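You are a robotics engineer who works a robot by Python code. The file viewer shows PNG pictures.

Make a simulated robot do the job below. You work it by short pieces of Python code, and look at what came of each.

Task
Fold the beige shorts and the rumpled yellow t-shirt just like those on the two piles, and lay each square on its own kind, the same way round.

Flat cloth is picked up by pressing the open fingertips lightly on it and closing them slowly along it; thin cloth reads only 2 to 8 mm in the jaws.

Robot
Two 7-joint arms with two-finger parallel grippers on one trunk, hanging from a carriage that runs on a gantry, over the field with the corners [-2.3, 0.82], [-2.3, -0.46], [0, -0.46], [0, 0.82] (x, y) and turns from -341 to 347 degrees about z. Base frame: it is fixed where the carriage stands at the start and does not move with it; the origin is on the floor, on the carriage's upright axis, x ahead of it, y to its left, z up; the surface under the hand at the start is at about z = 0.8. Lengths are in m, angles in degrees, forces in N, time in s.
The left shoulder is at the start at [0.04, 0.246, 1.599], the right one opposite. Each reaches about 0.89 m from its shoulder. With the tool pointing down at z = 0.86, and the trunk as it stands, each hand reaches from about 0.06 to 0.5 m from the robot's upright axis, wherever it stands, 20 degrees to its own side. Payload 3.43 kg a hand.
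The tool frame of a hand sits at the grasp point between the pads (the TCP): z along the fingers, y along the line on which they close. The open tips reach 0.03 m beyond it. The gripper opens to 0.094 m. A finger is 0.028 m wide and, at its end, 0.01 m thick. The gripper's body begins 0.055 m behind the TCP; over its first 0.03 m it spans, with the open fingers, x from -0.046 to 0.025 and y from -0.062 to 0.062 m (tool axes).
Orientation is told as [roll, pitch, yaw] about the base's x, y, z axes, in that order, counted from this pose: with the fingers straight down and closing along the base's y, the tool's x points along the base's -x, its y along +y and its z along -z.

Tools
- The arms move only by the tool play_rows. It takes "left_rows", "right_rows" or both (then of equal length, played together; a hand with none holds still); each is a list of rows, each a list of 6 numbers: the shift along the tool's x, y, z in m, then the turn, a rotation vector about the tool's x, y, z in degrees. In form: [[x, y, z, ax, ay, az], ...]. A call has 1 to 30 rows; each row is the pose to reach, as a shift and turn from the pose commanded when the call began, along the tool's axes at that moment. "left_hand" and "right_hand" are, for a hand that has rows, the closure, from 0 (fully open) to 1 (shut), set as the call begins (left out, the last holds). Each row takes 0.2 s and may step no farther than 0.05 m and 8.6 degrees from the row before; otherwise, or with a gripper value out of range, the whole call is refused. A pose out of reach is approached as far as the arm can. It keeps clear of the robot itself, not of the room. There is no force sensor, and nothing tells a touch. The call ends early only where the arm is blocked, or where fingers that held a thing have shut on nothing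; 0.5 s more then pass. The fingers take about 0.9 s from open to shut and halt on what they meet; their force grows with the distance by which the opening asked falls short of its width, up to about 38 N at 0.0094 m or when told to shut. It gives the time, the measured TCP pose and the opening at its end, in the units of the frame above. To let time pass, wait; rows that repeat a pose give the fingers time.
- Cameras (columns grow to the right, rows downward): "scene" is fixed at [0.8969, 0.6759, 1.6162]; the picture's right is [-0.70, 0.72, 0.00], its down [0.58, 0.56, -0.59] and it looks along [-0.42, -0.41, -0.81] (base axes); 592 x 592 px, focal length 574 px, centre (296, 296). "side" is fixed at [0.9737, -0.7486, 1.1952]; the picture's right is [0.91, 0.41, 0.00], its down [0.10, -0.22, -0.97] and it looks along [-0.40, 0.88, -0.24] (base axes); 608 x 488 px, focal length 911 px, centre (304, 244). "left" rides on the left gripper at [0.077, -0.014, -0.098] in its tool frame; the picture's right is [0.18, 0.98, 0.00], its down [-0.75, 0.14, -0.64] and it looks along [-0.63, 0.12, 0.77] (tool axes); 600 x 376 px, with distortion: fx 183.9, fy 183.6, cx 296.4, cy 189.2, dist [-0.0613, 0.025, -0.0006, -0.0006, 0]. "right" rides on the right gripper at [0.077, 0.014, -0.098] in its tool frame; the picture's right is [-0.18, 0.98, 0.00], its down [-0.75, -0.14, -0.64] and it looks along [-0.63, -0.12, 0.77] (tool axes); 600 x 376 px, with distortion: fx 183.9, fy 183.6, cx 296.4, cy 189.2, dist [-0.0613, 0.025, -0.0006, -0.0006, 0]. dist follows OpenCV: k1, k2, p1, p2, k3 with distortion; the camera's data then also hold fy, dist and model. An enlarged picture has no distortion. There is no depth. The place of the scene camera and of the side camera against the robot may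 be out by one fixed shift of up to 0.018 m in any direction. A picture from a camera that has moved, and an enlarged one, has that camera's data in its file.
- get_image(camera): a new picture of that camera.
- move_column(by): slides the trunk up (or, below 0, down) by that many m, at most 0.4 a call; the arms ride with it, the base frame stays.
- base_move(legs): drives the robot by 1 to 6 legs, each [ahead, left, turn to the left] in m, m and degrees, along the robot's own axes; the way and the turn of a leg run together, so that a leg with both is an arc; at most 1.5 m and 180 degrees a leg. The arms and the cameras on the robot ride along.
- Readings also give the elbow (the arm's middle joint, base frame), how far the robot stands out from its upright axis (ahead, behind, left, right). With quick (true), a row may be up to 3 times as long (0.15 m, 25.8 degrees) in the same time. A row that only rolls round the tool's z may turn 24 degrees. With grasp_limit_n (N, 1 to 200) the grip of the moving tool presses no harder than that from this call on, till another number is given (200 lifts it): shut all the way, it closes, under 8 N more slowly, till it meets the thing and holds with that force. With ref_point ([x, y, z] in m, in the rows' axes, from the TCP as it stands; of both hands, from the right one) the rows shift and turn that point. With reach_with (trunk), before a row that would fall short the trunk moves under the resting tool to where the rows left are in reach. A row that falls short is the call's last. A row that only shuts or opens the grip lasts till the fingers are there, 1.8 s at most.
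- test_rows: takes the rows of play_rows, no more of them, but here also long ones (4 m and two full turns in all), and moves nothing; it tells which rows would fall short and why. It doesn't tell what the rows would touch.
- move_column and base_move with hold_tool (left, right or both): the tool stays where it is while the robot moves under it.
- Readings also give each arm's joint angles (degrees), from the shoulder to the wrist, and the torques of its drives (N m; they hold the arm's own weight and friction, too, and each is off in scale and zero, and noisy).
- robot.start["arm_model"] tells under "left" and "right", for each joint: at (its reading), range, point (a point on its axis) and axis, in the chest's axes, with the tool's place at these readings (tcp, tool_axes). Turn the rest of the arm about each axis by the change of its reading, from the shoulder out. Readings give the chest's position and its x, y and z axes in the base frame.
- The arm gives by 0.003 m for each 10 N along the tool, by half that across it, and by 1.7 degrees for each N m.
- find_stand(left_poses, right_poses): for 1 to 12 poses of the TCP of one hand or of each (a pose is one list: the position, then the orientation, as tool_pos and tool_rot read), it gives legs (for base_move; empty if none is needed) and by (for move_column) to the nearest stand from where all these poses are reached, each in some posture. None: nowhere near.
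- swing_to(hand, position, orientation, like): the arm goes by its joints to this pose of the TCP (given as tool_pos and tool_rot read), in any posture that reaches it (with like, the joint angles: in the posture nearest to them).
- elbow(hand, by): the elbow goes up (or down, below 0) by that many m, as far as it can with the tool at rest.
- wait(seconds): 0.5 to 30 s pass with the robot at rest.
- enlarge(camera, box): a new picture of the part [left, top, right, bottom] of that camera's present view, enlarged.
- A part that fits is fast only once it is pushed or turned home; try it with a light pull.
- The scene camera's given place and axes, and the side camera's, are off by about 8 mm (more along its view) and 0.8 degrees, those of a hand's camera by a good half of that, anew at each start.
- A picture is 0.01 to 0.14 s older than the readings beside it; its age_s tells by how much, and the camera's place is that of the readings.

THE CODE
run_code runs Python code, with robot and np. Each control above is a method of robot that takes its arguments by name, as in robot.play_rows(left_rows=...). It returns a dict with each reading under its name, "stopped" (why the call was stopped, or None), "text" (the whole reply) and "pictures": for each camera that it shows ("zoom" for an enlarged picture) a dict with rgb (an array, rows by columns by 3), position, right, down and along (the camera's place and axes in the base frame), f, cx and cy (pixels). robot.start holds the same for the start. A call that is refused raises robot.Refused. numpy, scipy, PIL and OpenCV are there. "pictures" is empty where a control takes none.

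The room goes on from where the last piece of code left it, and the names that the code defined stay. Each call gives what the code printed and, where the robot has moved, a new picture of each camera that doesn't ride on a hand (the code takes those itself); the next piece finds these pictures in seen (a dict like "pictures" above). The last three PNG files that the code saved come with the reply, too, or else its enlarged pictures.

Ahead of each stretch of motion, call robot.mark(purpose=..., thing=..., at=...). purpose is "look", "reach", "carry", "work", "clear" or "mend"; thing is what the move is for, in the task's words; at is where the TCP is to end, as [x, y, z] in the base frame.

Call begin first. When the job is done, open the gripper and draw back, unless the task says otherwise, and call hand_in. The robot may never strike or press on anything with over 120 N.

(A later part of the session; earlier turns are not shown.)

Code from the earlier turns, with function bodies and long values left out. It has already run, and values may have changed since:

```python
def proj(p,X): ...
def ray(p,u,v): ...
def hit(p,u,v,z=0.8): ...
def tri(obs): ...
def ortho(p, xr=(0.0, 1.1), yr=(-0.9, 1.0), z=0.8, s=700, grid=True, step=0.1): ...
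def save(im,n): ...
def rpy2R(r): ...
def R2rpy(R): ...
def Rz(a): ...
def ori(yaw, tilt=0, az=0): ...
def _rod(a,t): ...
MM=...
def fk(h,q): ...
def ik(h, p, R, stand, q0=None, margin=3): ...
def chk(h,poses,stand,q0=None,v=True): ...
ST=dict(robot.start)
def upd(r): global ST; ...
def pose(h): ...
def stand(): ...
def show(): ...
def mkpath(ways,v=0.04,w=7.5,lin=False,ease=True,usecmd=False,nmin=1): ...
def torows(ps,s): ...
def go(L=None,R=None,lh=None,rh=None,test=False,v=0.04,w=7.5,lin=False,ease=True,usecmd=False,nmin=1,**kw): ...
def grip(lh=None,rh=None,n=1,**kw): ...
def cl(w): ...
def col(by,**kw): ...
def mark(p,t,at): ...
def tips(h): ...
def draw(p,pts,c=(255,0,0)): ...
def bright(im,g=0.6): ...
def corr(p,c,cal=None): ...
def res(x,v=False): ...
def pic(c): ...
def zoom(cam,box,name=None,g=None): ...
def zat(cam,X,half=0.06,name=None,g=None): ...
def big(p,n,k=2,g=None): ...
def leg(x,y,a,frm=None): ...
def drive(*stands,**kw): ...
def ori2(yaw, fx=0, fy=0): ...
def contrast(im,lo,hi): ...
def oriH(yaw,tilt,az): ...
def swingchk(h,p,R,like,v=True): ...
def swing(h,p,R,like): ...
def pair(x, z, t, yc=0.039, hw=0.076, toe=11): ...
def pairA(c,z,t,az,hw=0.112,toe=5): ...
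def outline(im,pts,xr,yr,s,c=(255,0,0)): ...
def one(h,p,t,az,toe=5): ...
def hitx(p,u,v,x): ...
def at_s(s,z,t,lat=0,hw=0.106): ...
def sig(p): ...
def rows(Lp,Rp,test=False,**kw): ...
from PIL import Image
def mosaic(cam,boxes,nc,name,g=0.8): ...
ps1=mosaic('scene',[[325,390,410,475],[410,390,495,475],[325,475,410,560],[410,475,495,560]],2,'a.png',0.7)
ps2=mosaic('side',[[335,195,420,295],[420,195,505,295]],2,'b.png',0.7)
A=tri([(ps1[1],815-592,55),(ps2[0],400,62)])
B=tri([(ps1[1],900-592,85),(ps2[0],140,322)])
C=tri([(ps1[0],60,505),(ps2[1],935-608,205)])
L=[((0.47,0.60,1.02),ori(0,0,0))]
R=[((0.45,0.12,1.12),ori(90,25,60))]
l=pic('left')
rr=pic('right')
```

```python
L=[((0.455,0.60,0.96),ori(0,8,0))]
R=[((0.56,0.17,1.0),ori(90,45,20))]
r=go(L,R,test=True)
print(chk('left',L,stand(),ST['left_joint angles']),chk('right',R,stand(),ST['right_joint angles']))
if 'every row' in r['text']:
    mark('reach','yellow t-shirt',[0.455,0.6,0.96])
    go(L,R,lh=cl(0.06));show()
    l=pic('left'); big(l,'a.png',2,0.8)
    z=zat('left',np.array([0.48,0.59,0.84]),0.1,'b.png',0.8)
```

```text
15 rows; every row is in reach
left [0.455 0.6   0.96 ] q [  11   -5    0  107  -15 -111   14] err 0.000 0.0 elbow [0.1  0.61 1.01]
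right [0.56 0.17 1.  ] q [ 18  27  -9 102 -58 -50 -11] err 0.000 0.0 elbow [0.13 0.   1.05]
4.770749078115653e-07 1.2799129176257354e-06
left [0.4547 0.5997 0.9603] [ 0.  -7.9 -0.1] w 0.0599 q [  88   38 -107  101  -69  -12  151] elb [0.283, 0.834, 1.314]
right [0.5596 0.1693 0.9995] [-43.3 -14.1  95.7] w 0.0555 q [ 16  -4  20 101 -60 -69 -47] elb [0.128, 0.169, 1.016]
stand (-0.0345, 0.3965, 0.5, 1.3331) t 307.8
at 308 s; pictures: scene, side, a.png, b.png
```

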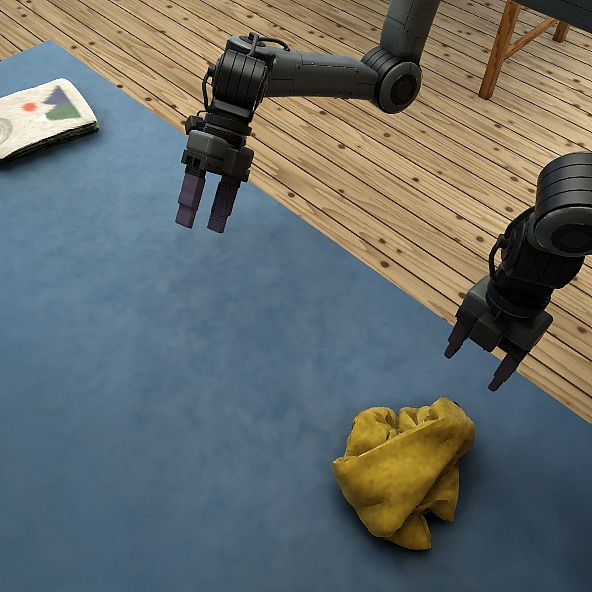

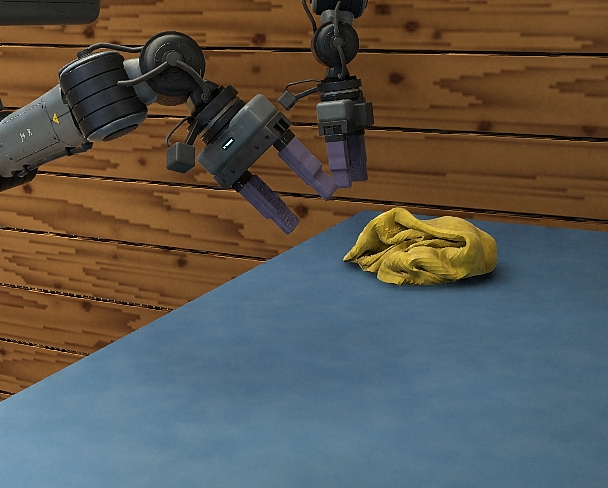

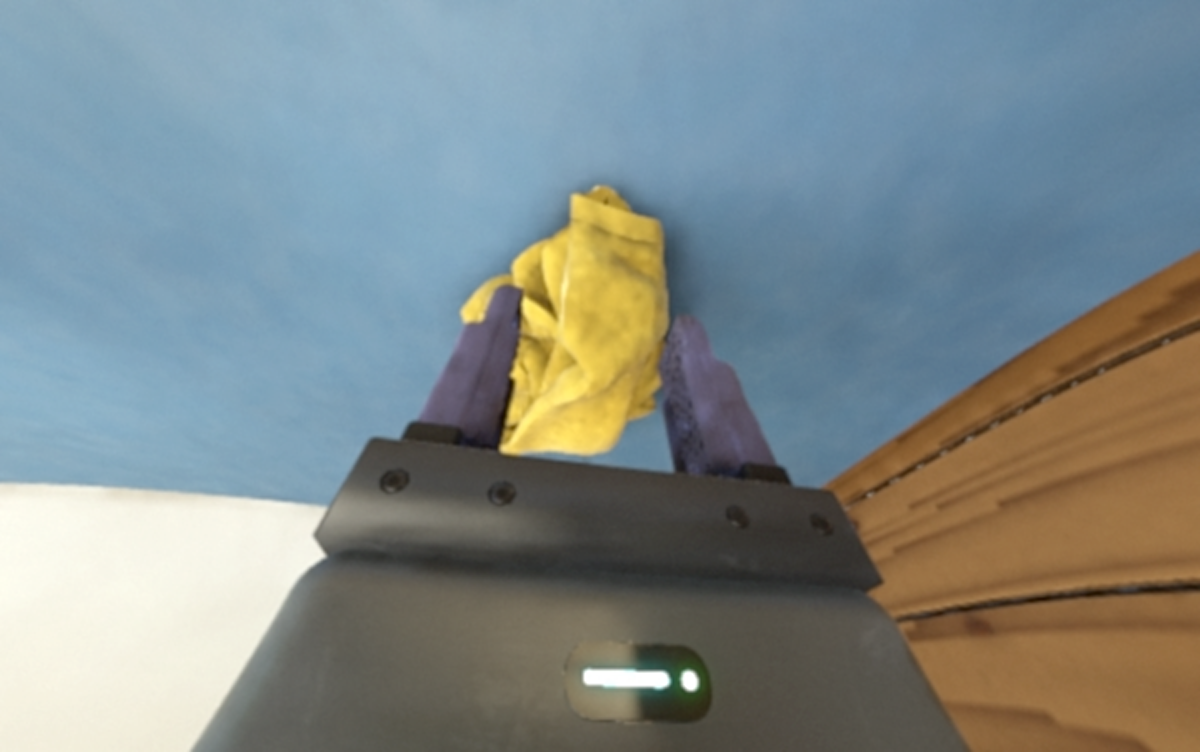

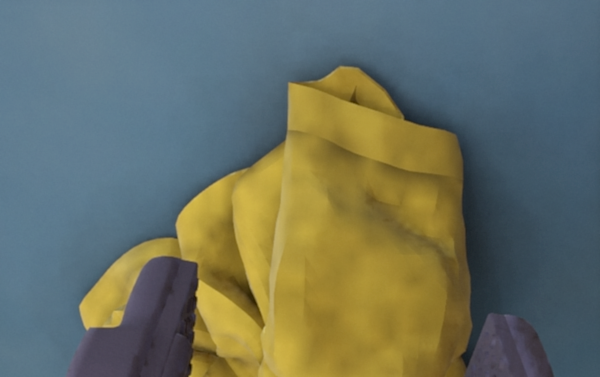

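```python
z1=zoom('left',[220,85,350,235],'a.png',0.8)
big(z1,'a.png',2,0.8)
rr=pic('right'); print(proj(rr,np.array([0.55,0.55,0.84])))
z2=zat('right',np.array([0.56,0.55,0.84]),0.12,'b.png',0.8); big(z2,'b.png',2,0.8)
```

```text
[378.7831 228.546 ]
at 308 s; pictures: a.png, b.png
```

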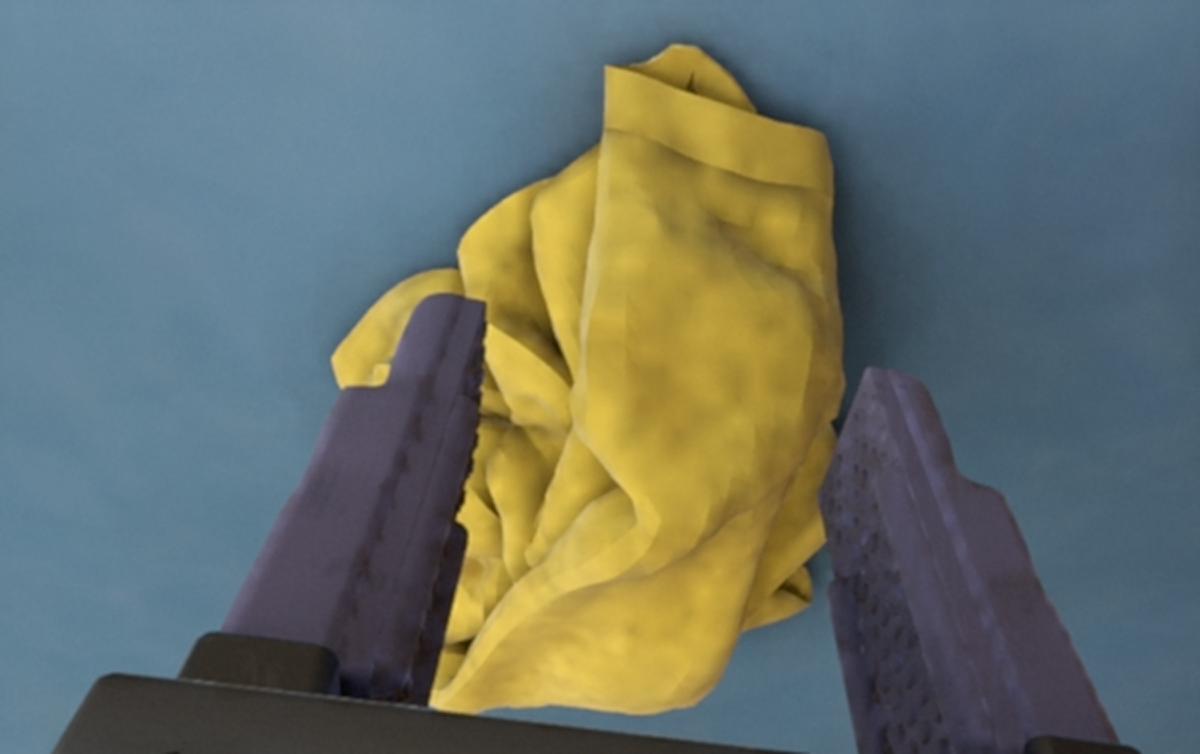

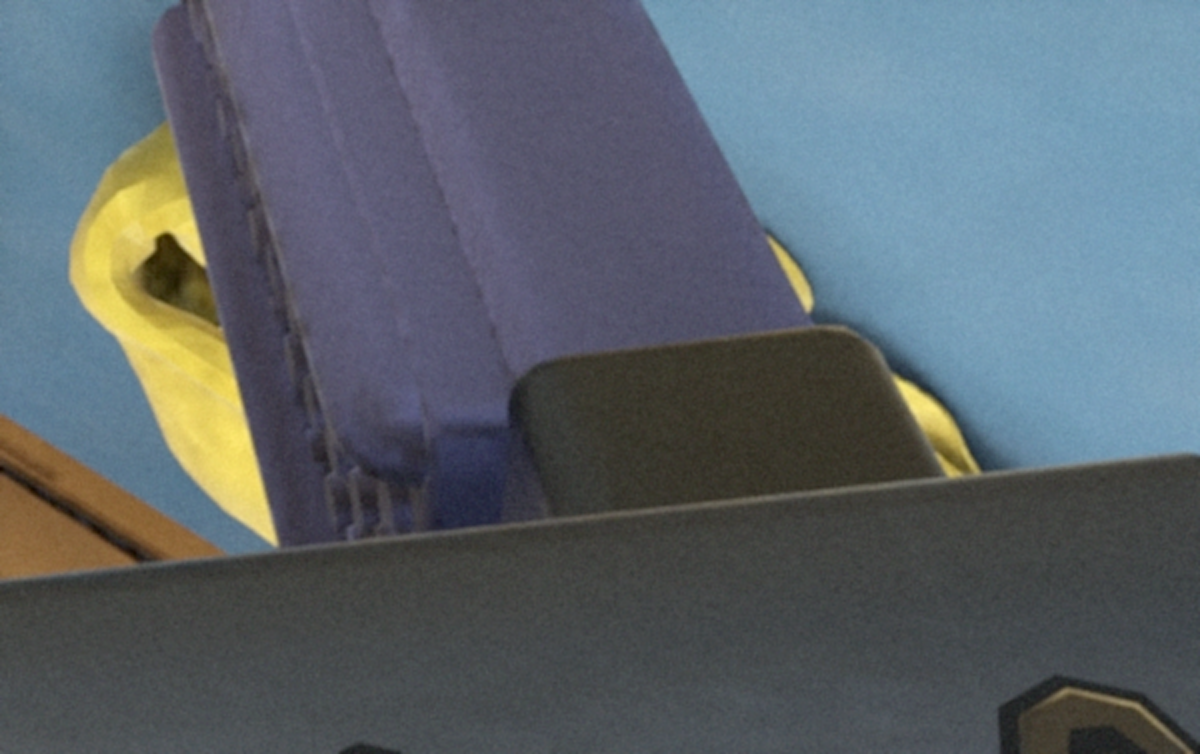

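```python
print(tri([(z1,605/2,66/2),(ps2[0],138,320)]))
for uv,zz in (((605,66),0.81),((825,130),0.805),((690,45),0.803),((604,130),0.825),((595,150),0.81),((460,250),0.805),((530,200),0.81),((640,520),0.885)):
    print(uv,hit(z1,uv[0]/2,uv[1]/2,zz))
print(tri([(z1,645/2,525/2),(ps2[0],388,80)]))
z3=zat('side',np.array([0.48,0.595,0.84]),0.06,'a.png',0.7)
```

```text
(array([0.4571, 0.5799, 0.8096]), [array([-0.7, -2.6]), array([ 3.5, -1.2])])
(605, 66) [0.4581 0.5805 0.81  ]
(825, 130) [0.4652 0.641  0.805 ]
(690, 45) [0.4517 0.601  0.803 ]
(604, 130) [0.4674 0.5825 0.825 ]
(595, 150) [0.4801 0.5808 0.81  ]
(460, 250) [0.521  0.5445 0.805 ]
(530, 200) [0.498  0.5646 0.81  ]
(640, 520) [0.5423 0.6065 0.885 ]
(array([0.533 , 0.6061, 0.8926]), [array([-0.9, -3.8]), array([ 4.3, -4.4])])
at 308 s; pictures: a.png
```

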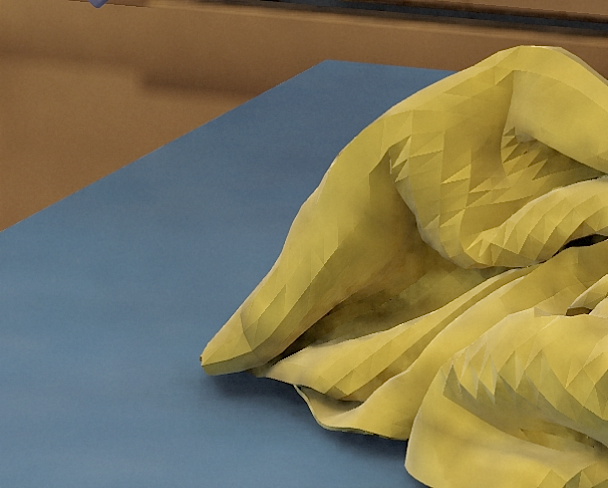

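```python
L=[((0.464,0.587,0.88),ori(0,5,0)),((0.464,0.587,0.8335),ori(0,5,0))]
r=go(L,None,test=True)
if 'every row' in r['text']:
    mark('reach','yellow t-shirt corner',[0.464,0.587,0.8335])
    go(L,None,lh=cl(0.036))
    grip(lh=1.0)
    show()
    l=pic('left'); big(l,'a.png',2,0.8)
    if ST['left_width']>0.001:
        mark('work','yellow t-shirt: lift to hang free',[0.464,0.587,1.12])
        col(0.285); show()
        zat('side',np.array([0.5,0.59,0.96]),0.2,'b.png',0.8)
        zat('scene',np.array([0.5,0.59,0.93]),0.2,'c.png',0.8)
```

```text
5 rows; every row is in reach
widths 0.0037 0.0555
left [0.4654 0.588  0.835 ] [ 0.  -5.2 -0.1] w 0.0037 q [  76   29 -112   82  -57  -13  142] elb [0.297, 0.787, 1.245]
right [0.5603 0.1691 1.0001] [-43.3 -14.1  95.7] w 0.0555 q [ 16  -5  20 101 -60 -69 -47] elb [0.129, 0.169, 1.016]
stand (-0.0345, 0.3965, 0.5, 1.3325) t 309.9
left [0.4645 0.5872 1.1177] [-0.1 -5.  -0.1] w 0.0037 q [  76   29 -112   82  -57  -12  142] elb [0.298, 0.786, 1.5299]
right [0.5598 0.1689 1.2843] [-43.3 -14.1  95.7] w 0.0555 q [ 16  -5  20 102 -60 -69 -47] elb [0.128, 0.171, 1.3]
stand (-0.0345, 0.3965, 0.5, 1.6168) t 314.1
at 314 s; pictures: scene, side, a.png, b.png, c.png
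```

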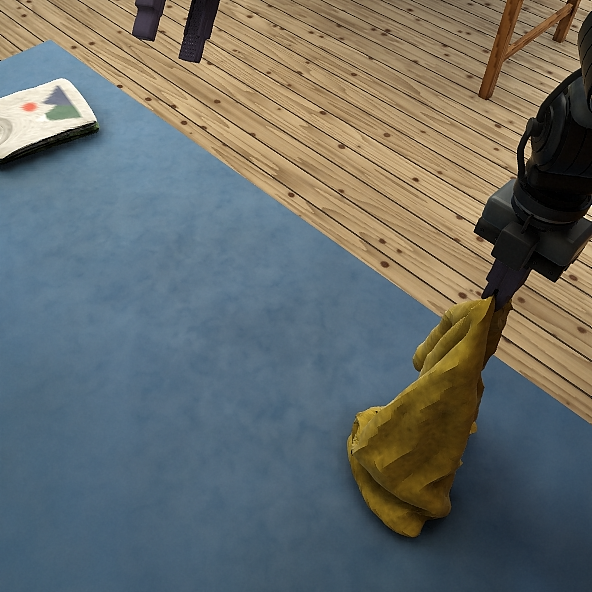

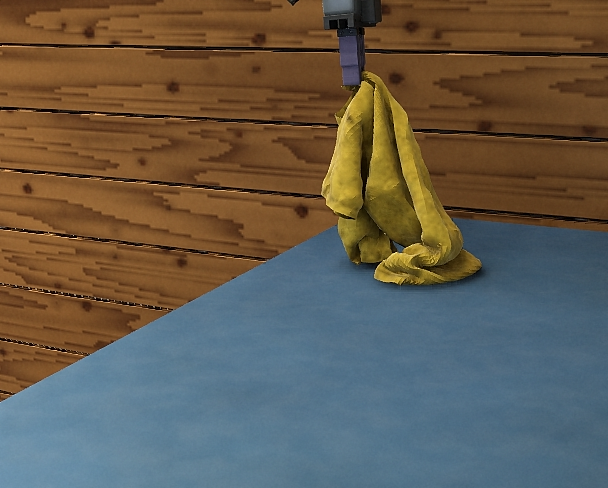

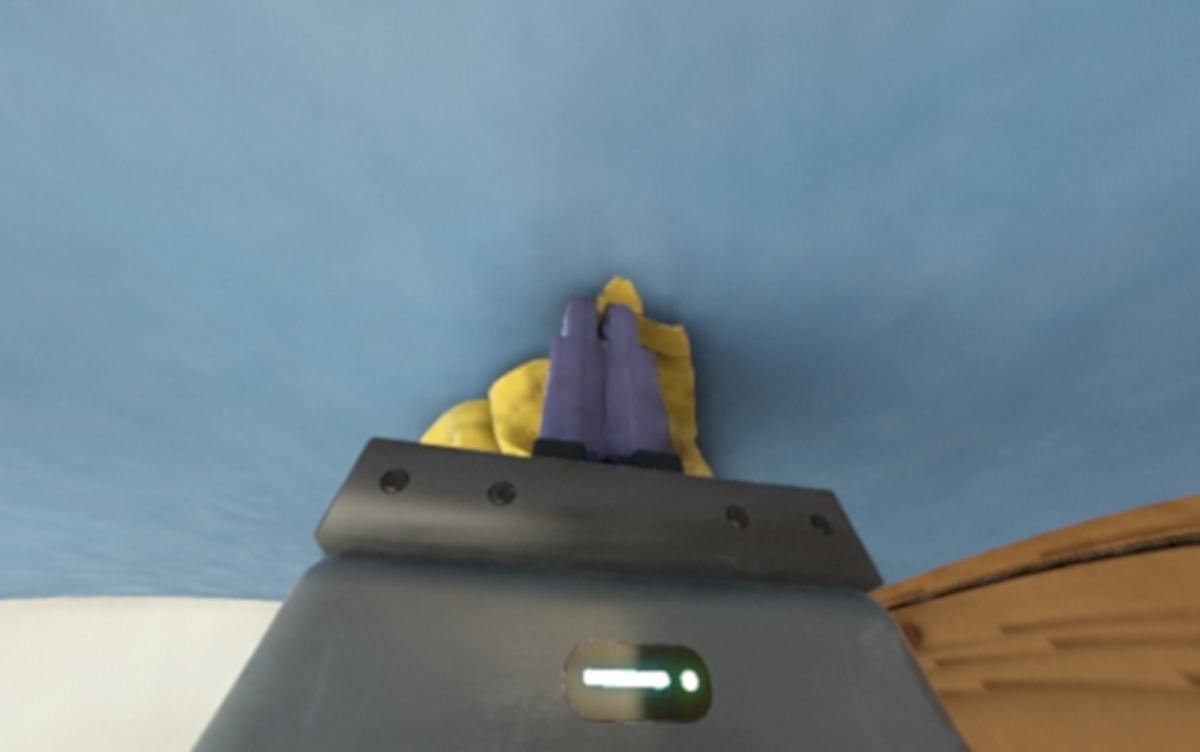

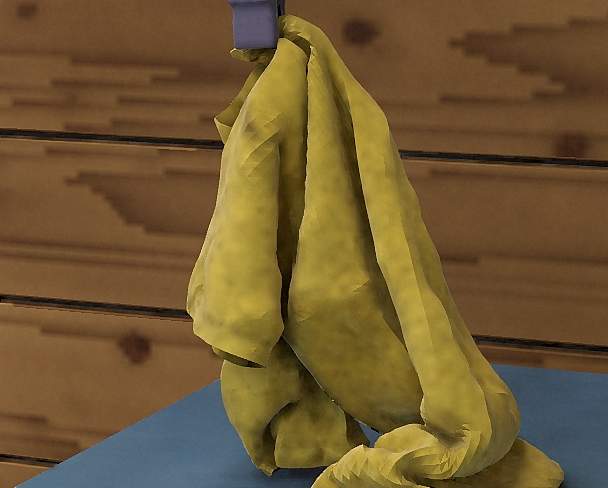

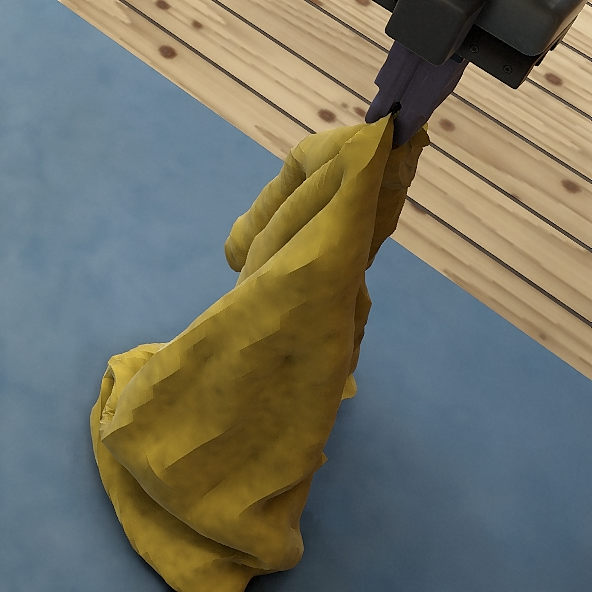

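```python
ps2=mosaic('side',[[300,60,400,140],[400,60,500,140],[300,140,400,220],[400,140,500,220],[300,220,400,300],[400,220,500,300]],2,'a.png',0.7)
rr=pic('right'); big(rr,'b.png',2,0.8)
l=pic('left'); big(l,'c.png',2,0.8)
```

```text
at 315 s; pictures: a.png, b.png, c.png
```

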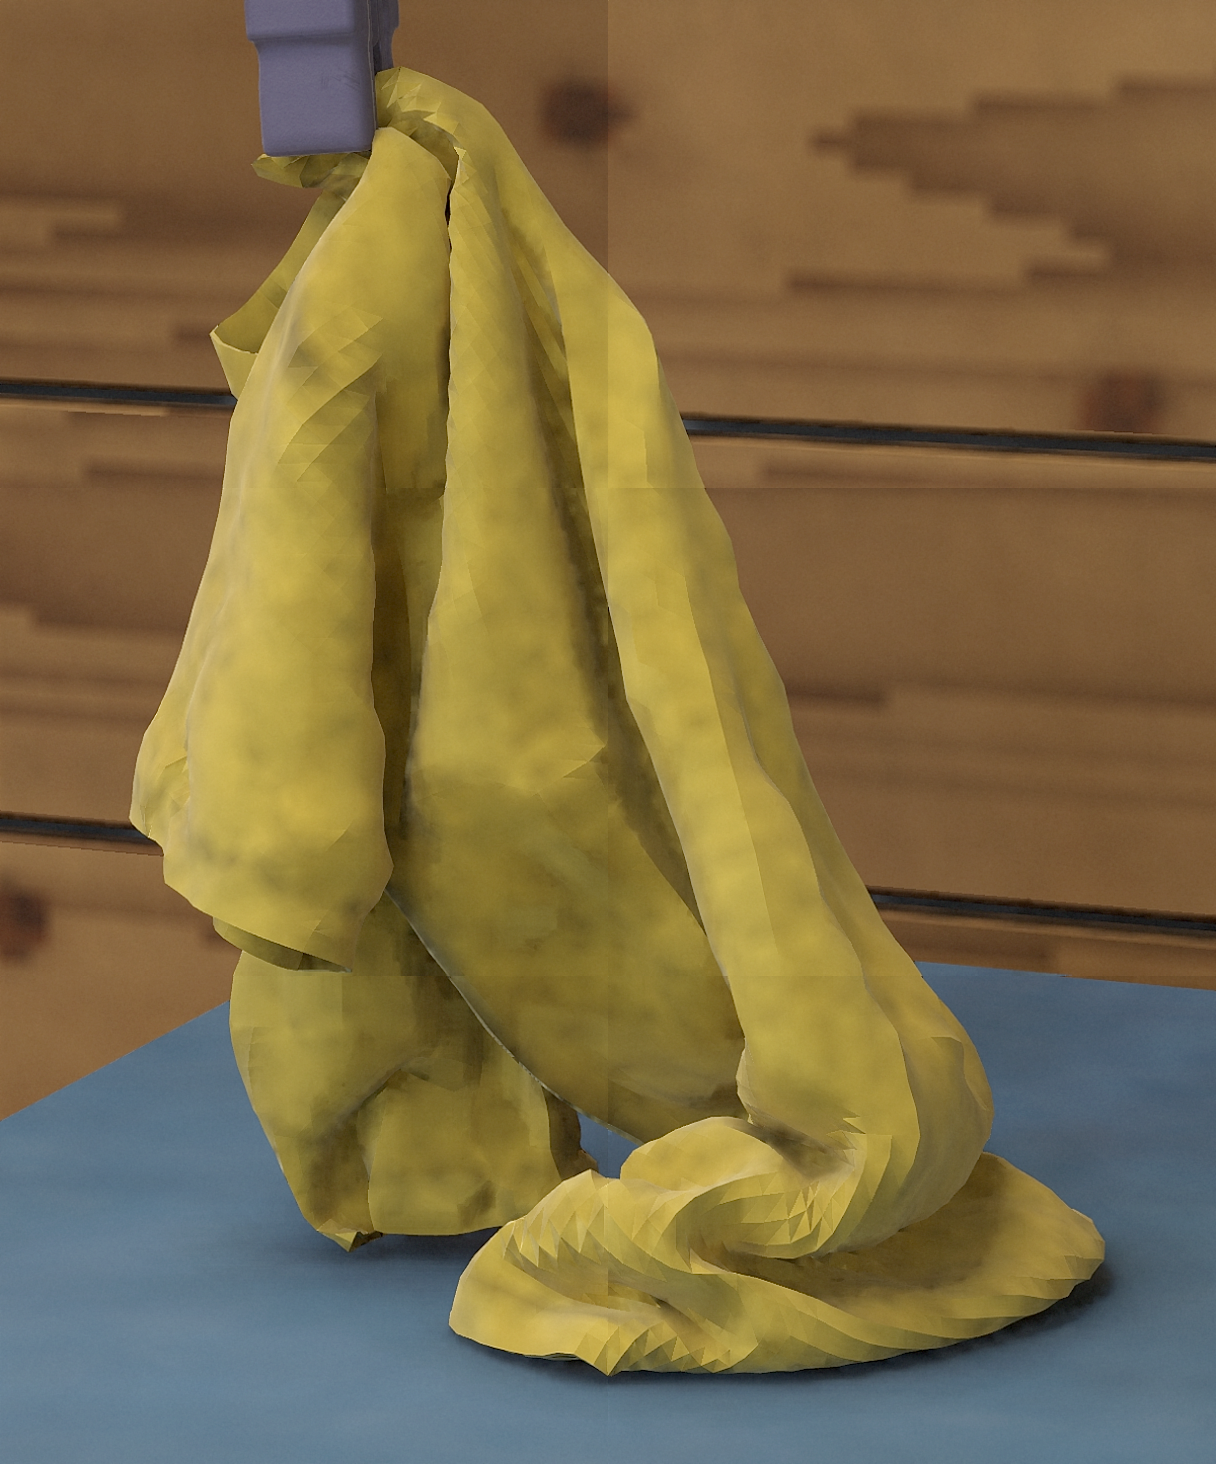

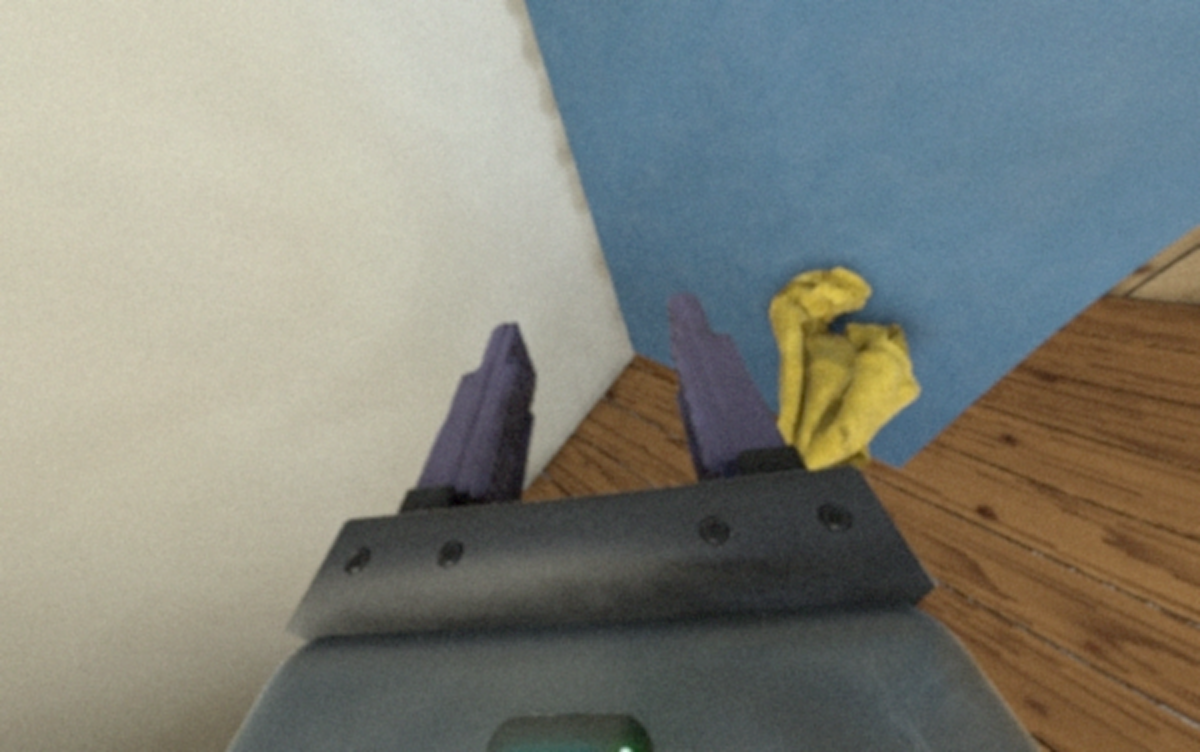

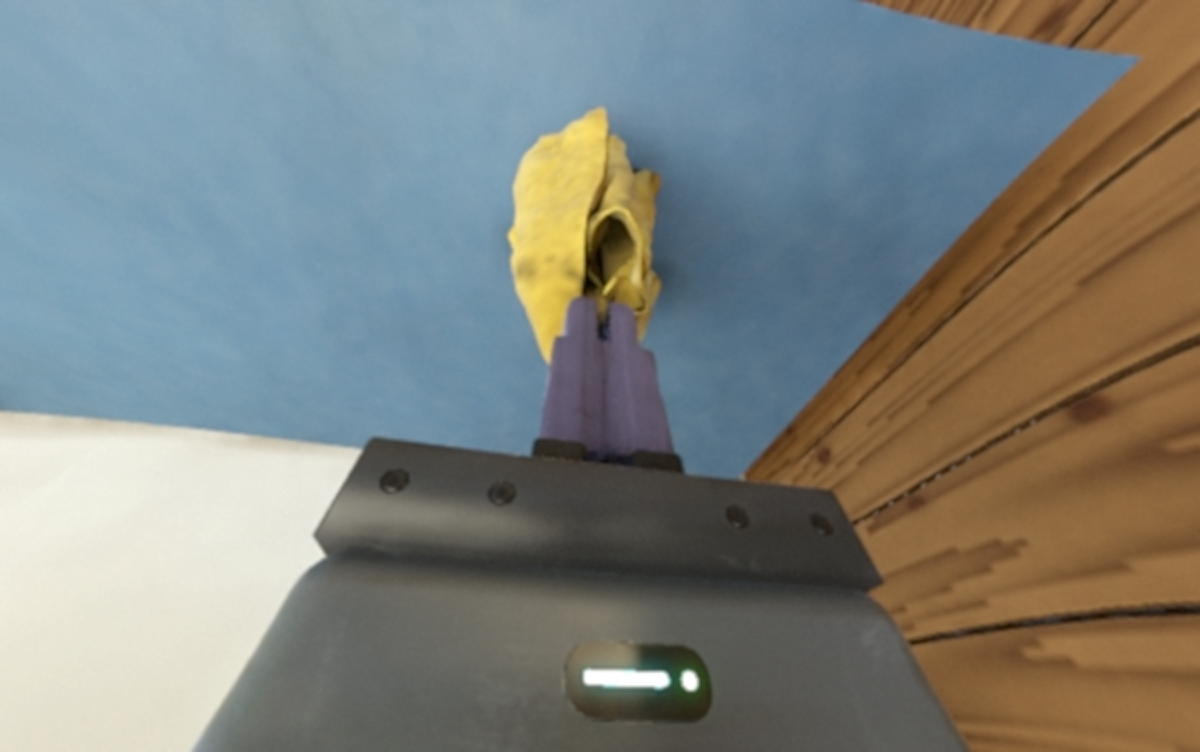

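```python
ps1=mosaic('scene',[[335,280,425,370],[425,280,515,370],[335,370,425,460],[425,370,515,460],[335,460,425,550],[425,460,515,550]],2,'a.png',0.6)
z2=zoom('right',[370,120,470,240]); big(z2,'b.png',2,0.8)
z1=zoom('left',[245,45,345,185]); big(z1,'c.png',2,0.8)
for u,v in ((450,1320),(610,1372),(850,1345),(1103,1262)):
    i=(v//488)*2+u//608
    print((u,v),hit(ps2[i],u%608,v%488,0.808))
```

```text
(450, 1320) [0.531  0.5159 0.808 ]
(610, 1372) [0.5816 0.4885 0.808 ]
(850, 1345) [0.628  0.5342 0.808 ]
(1103, 1262) [0.6666 0.6347 0.808 ]
at 315 s; pictures: a.png, b.png, c.png
```

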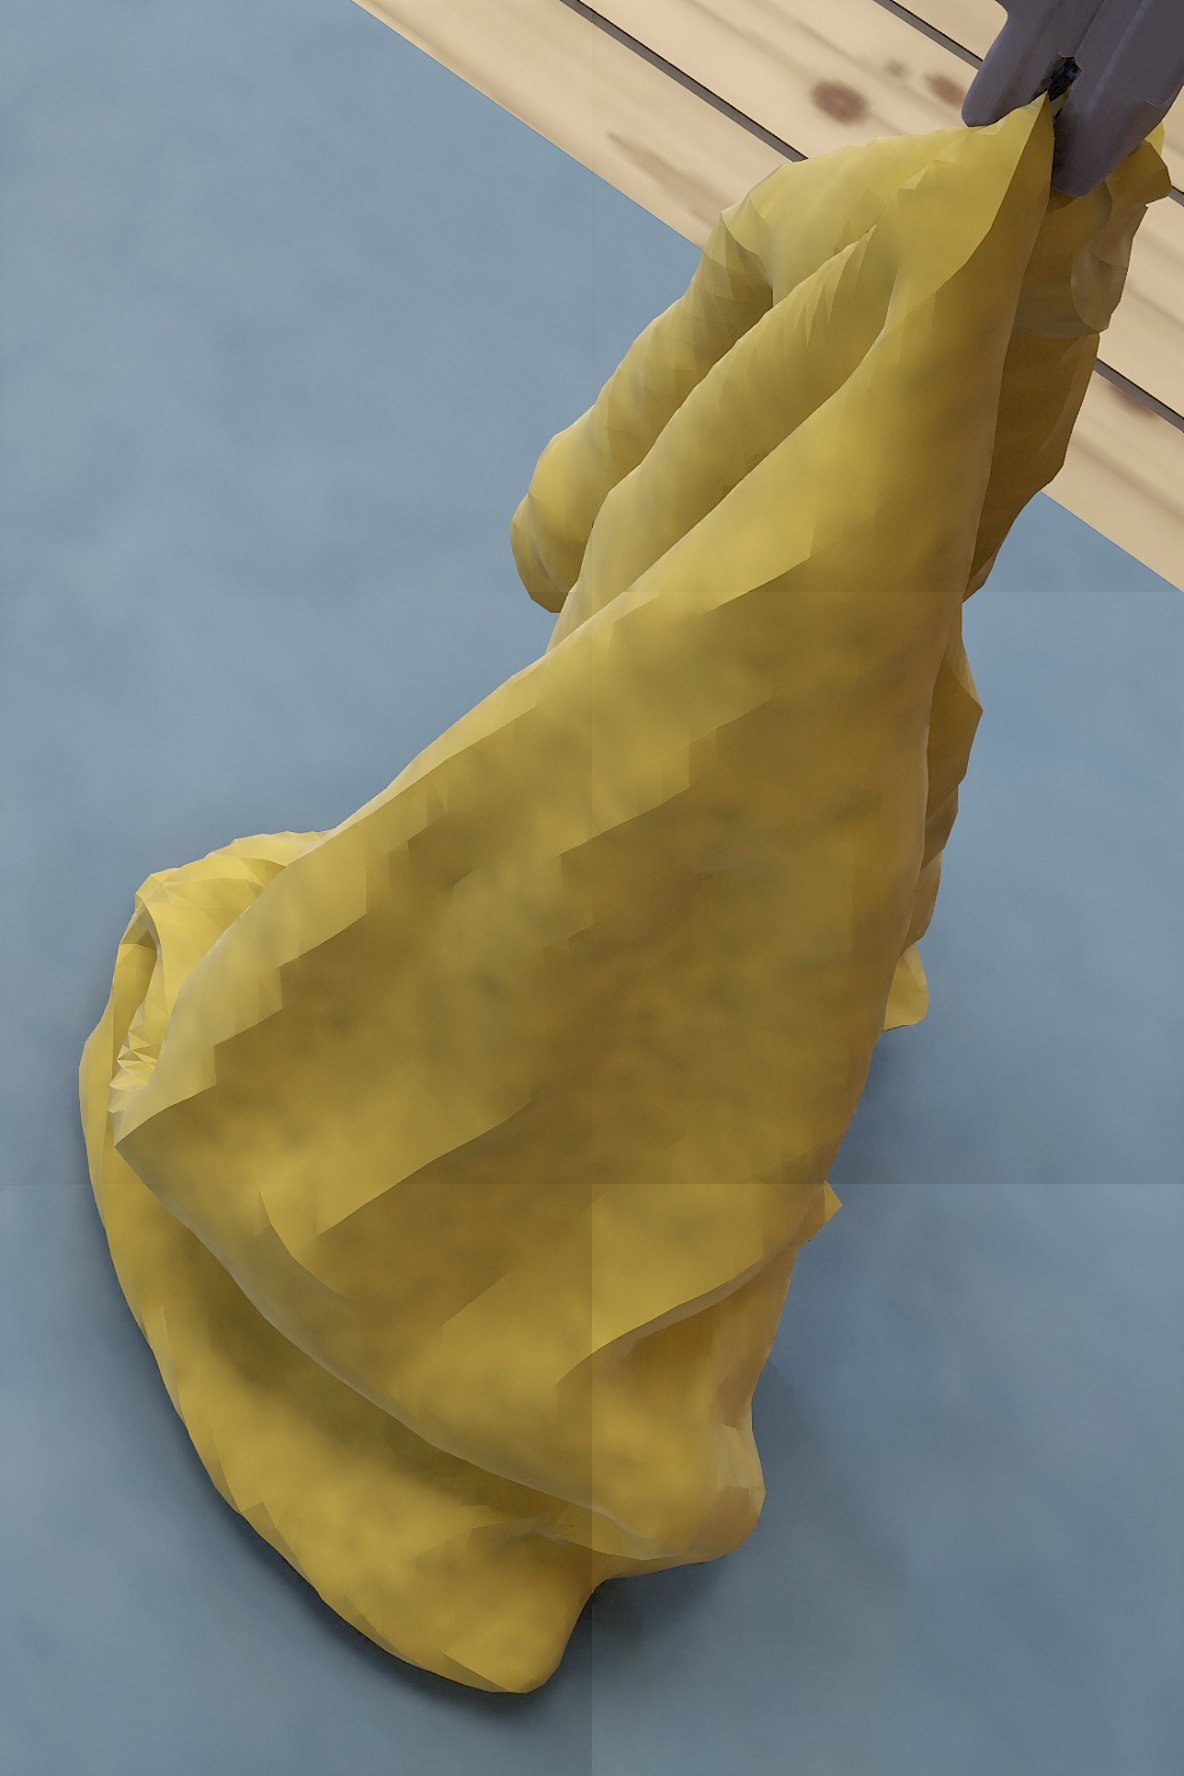

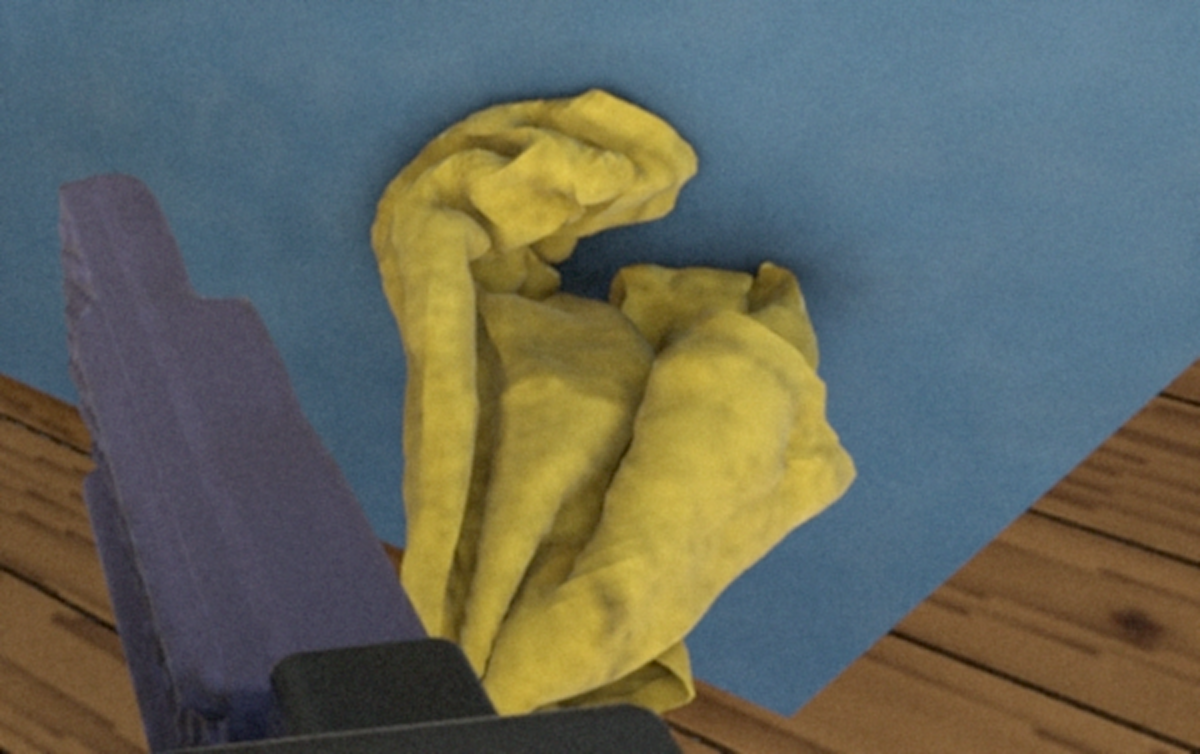

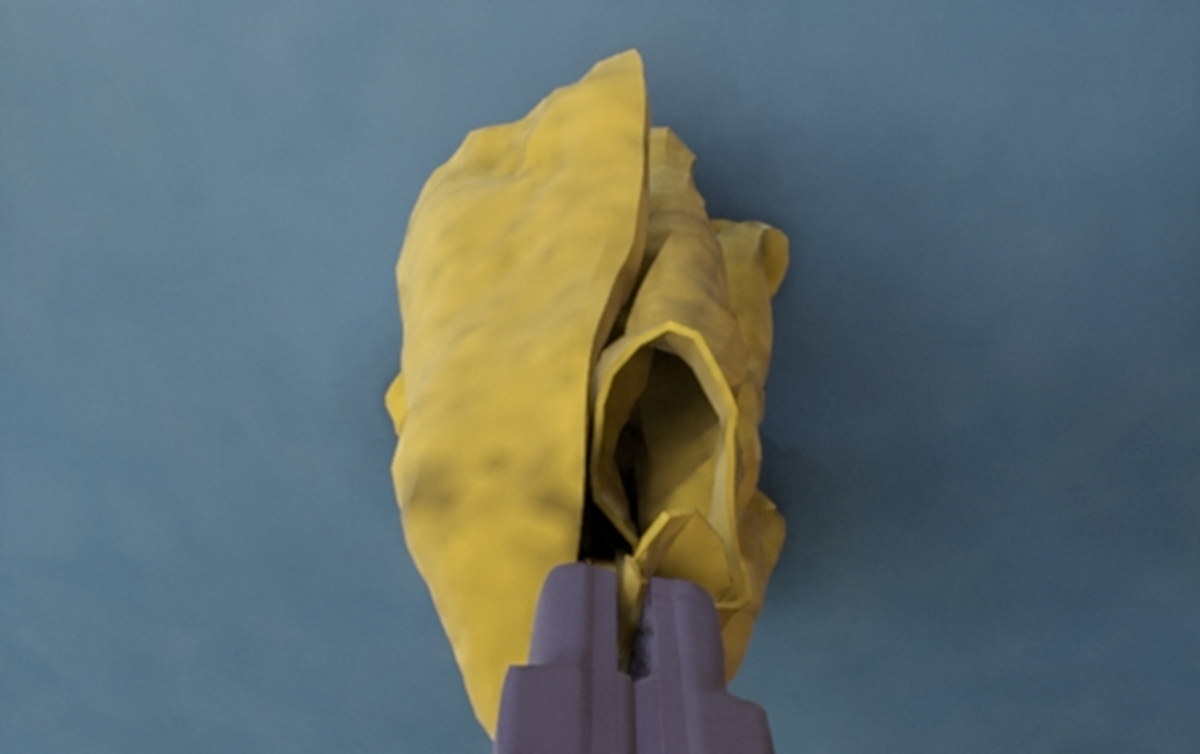

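```python
L=[((0.43,0.46,1.06),ori(0,5,0)),((0.41,0.32,0.91),ori(0,5,0))]
r=go(L,None,test=True)
if 'every row' in r['text']:
    mark('work','yellow t-shirt: draw it out to expose the shoulders',[0.41,0.32,0.91])
    go(L,None,v=0.035); show()
    zat('side',np.array([0.53,0.5,0.85]),0.2,'b.png',0.8)
    z=zat('scene',np.array([0.53,0.52,0.82]),0.22,'c.png',0.7); big(z,'c.png',2,0.7)
```

```text
10 rows; left hand would fall short: row 9, 10 (row 9: joint 2 at its end (1 is at the shoulder); short by 0.039 m and 0.0 degrees; the last pose is in reach with the trunk moved by -0.15 m; with reach_with the robot looks for a place from which the rows are in reach)
at 315 s; pictures: scene, side
```

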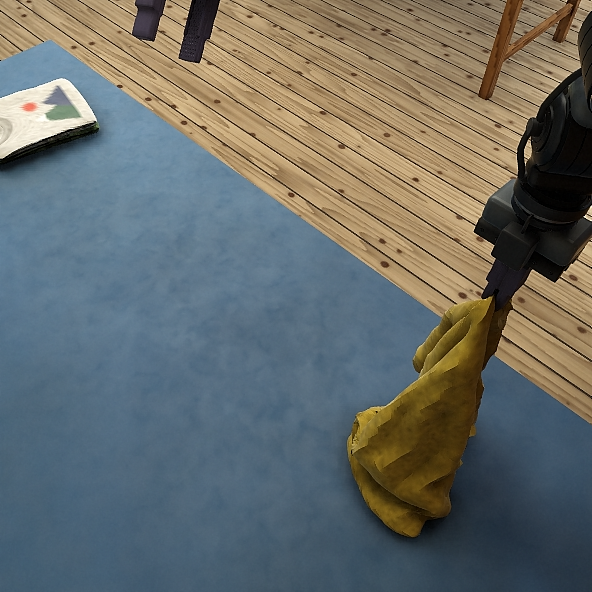

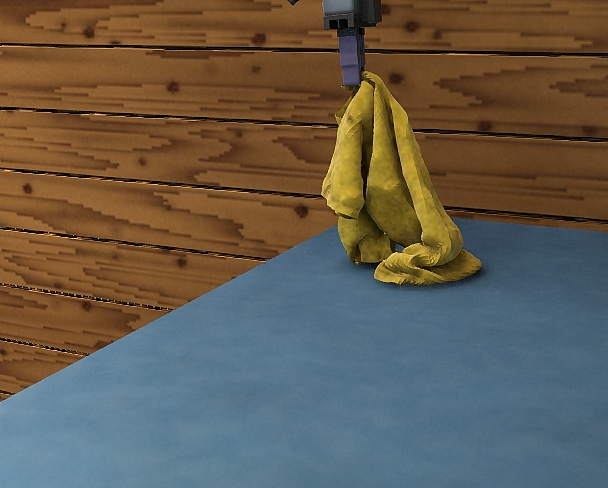

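```python
L=[((0.43,0.46,1.06),ori(0,10,-30)),((0.41,0.33,0.925),ori(0,20,-50))]
r=go(L,None,test=True)
if 'every row' in r['text']:
    mark('work','yellow t-shirt: draw it out to expose the shoulders',[0.41,0.33,0.925])
    go(L,None,v=0.035); show()
    zat('side',np.array([0.53,0.5,0.85]),0.2,'b.png',0.8)
    z=zat('scene',np.array([0.53,0.52,0.82]),0.22,'c.png',0.7); big(z,'c.png',2,0.7)
```

```text
10 rows; every row is in reach
left [0.4112 0.3308 0.925 ] [-15.4 -12.9   1.8] w 0.0037 q [  45  -10 -115   31  -25   -9  132] elb [0.226, 0.559, 1.377]
right [0.5596 0.169  1.285 ] [-43.3 -14.1  95.7] w 0.0555 q [ 16  -5  20 102 -60 -69 -47] elb [0.128, 0.171, 1.301]
stand (-0.0345, 0.3965, 0.5, 1.6179) t 317.6
at 318 s; pictures: scene, side, b.png, c.png
```

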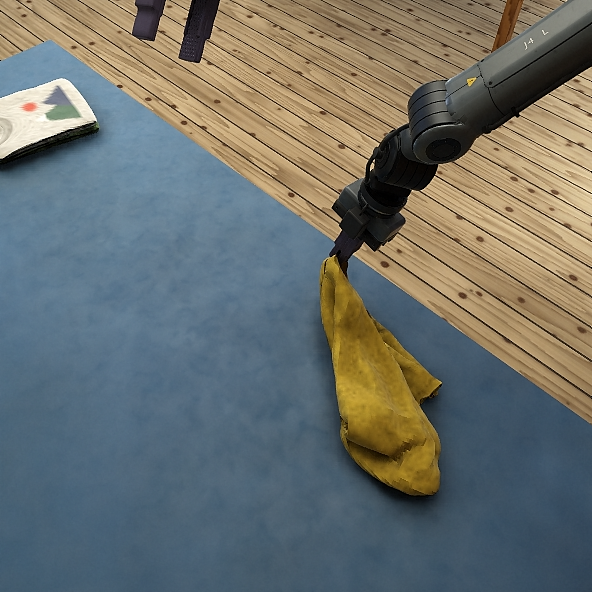

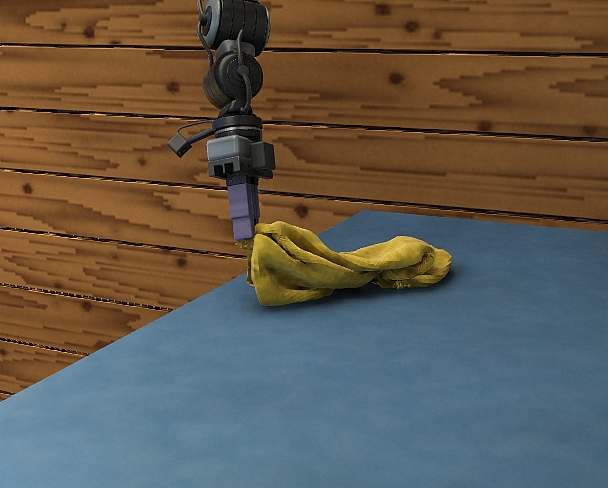

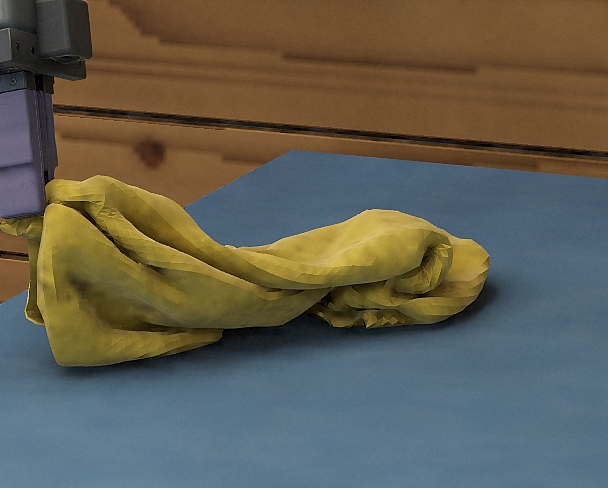

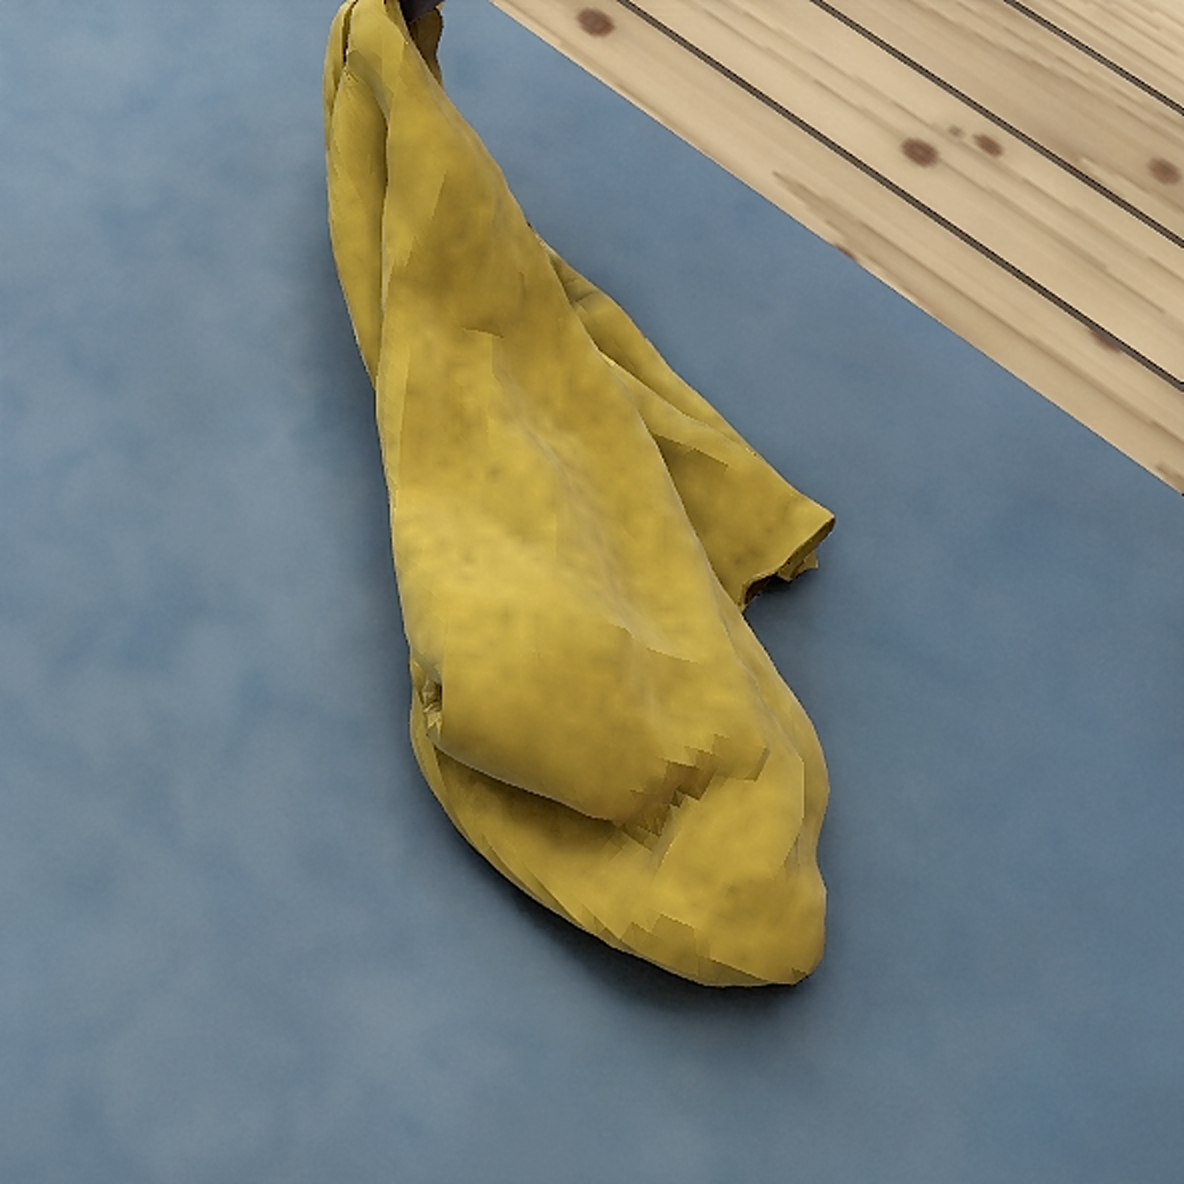

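```python
l=pic('left'); big(l,'a.png',2,0.8)
z1=zat('left',np.array([0.48,0.52,0.82]),0.16); big(z1,'b.png',2,0.7)
ps1=mosaic('scene',[[325,350,395,420],[395,350,465,420],[325,420,395,490+0],[395,420,465,490]],2,'c.png',0.6)
```

```text
at 318 s; pictures: a.png, b.png, c.png
```

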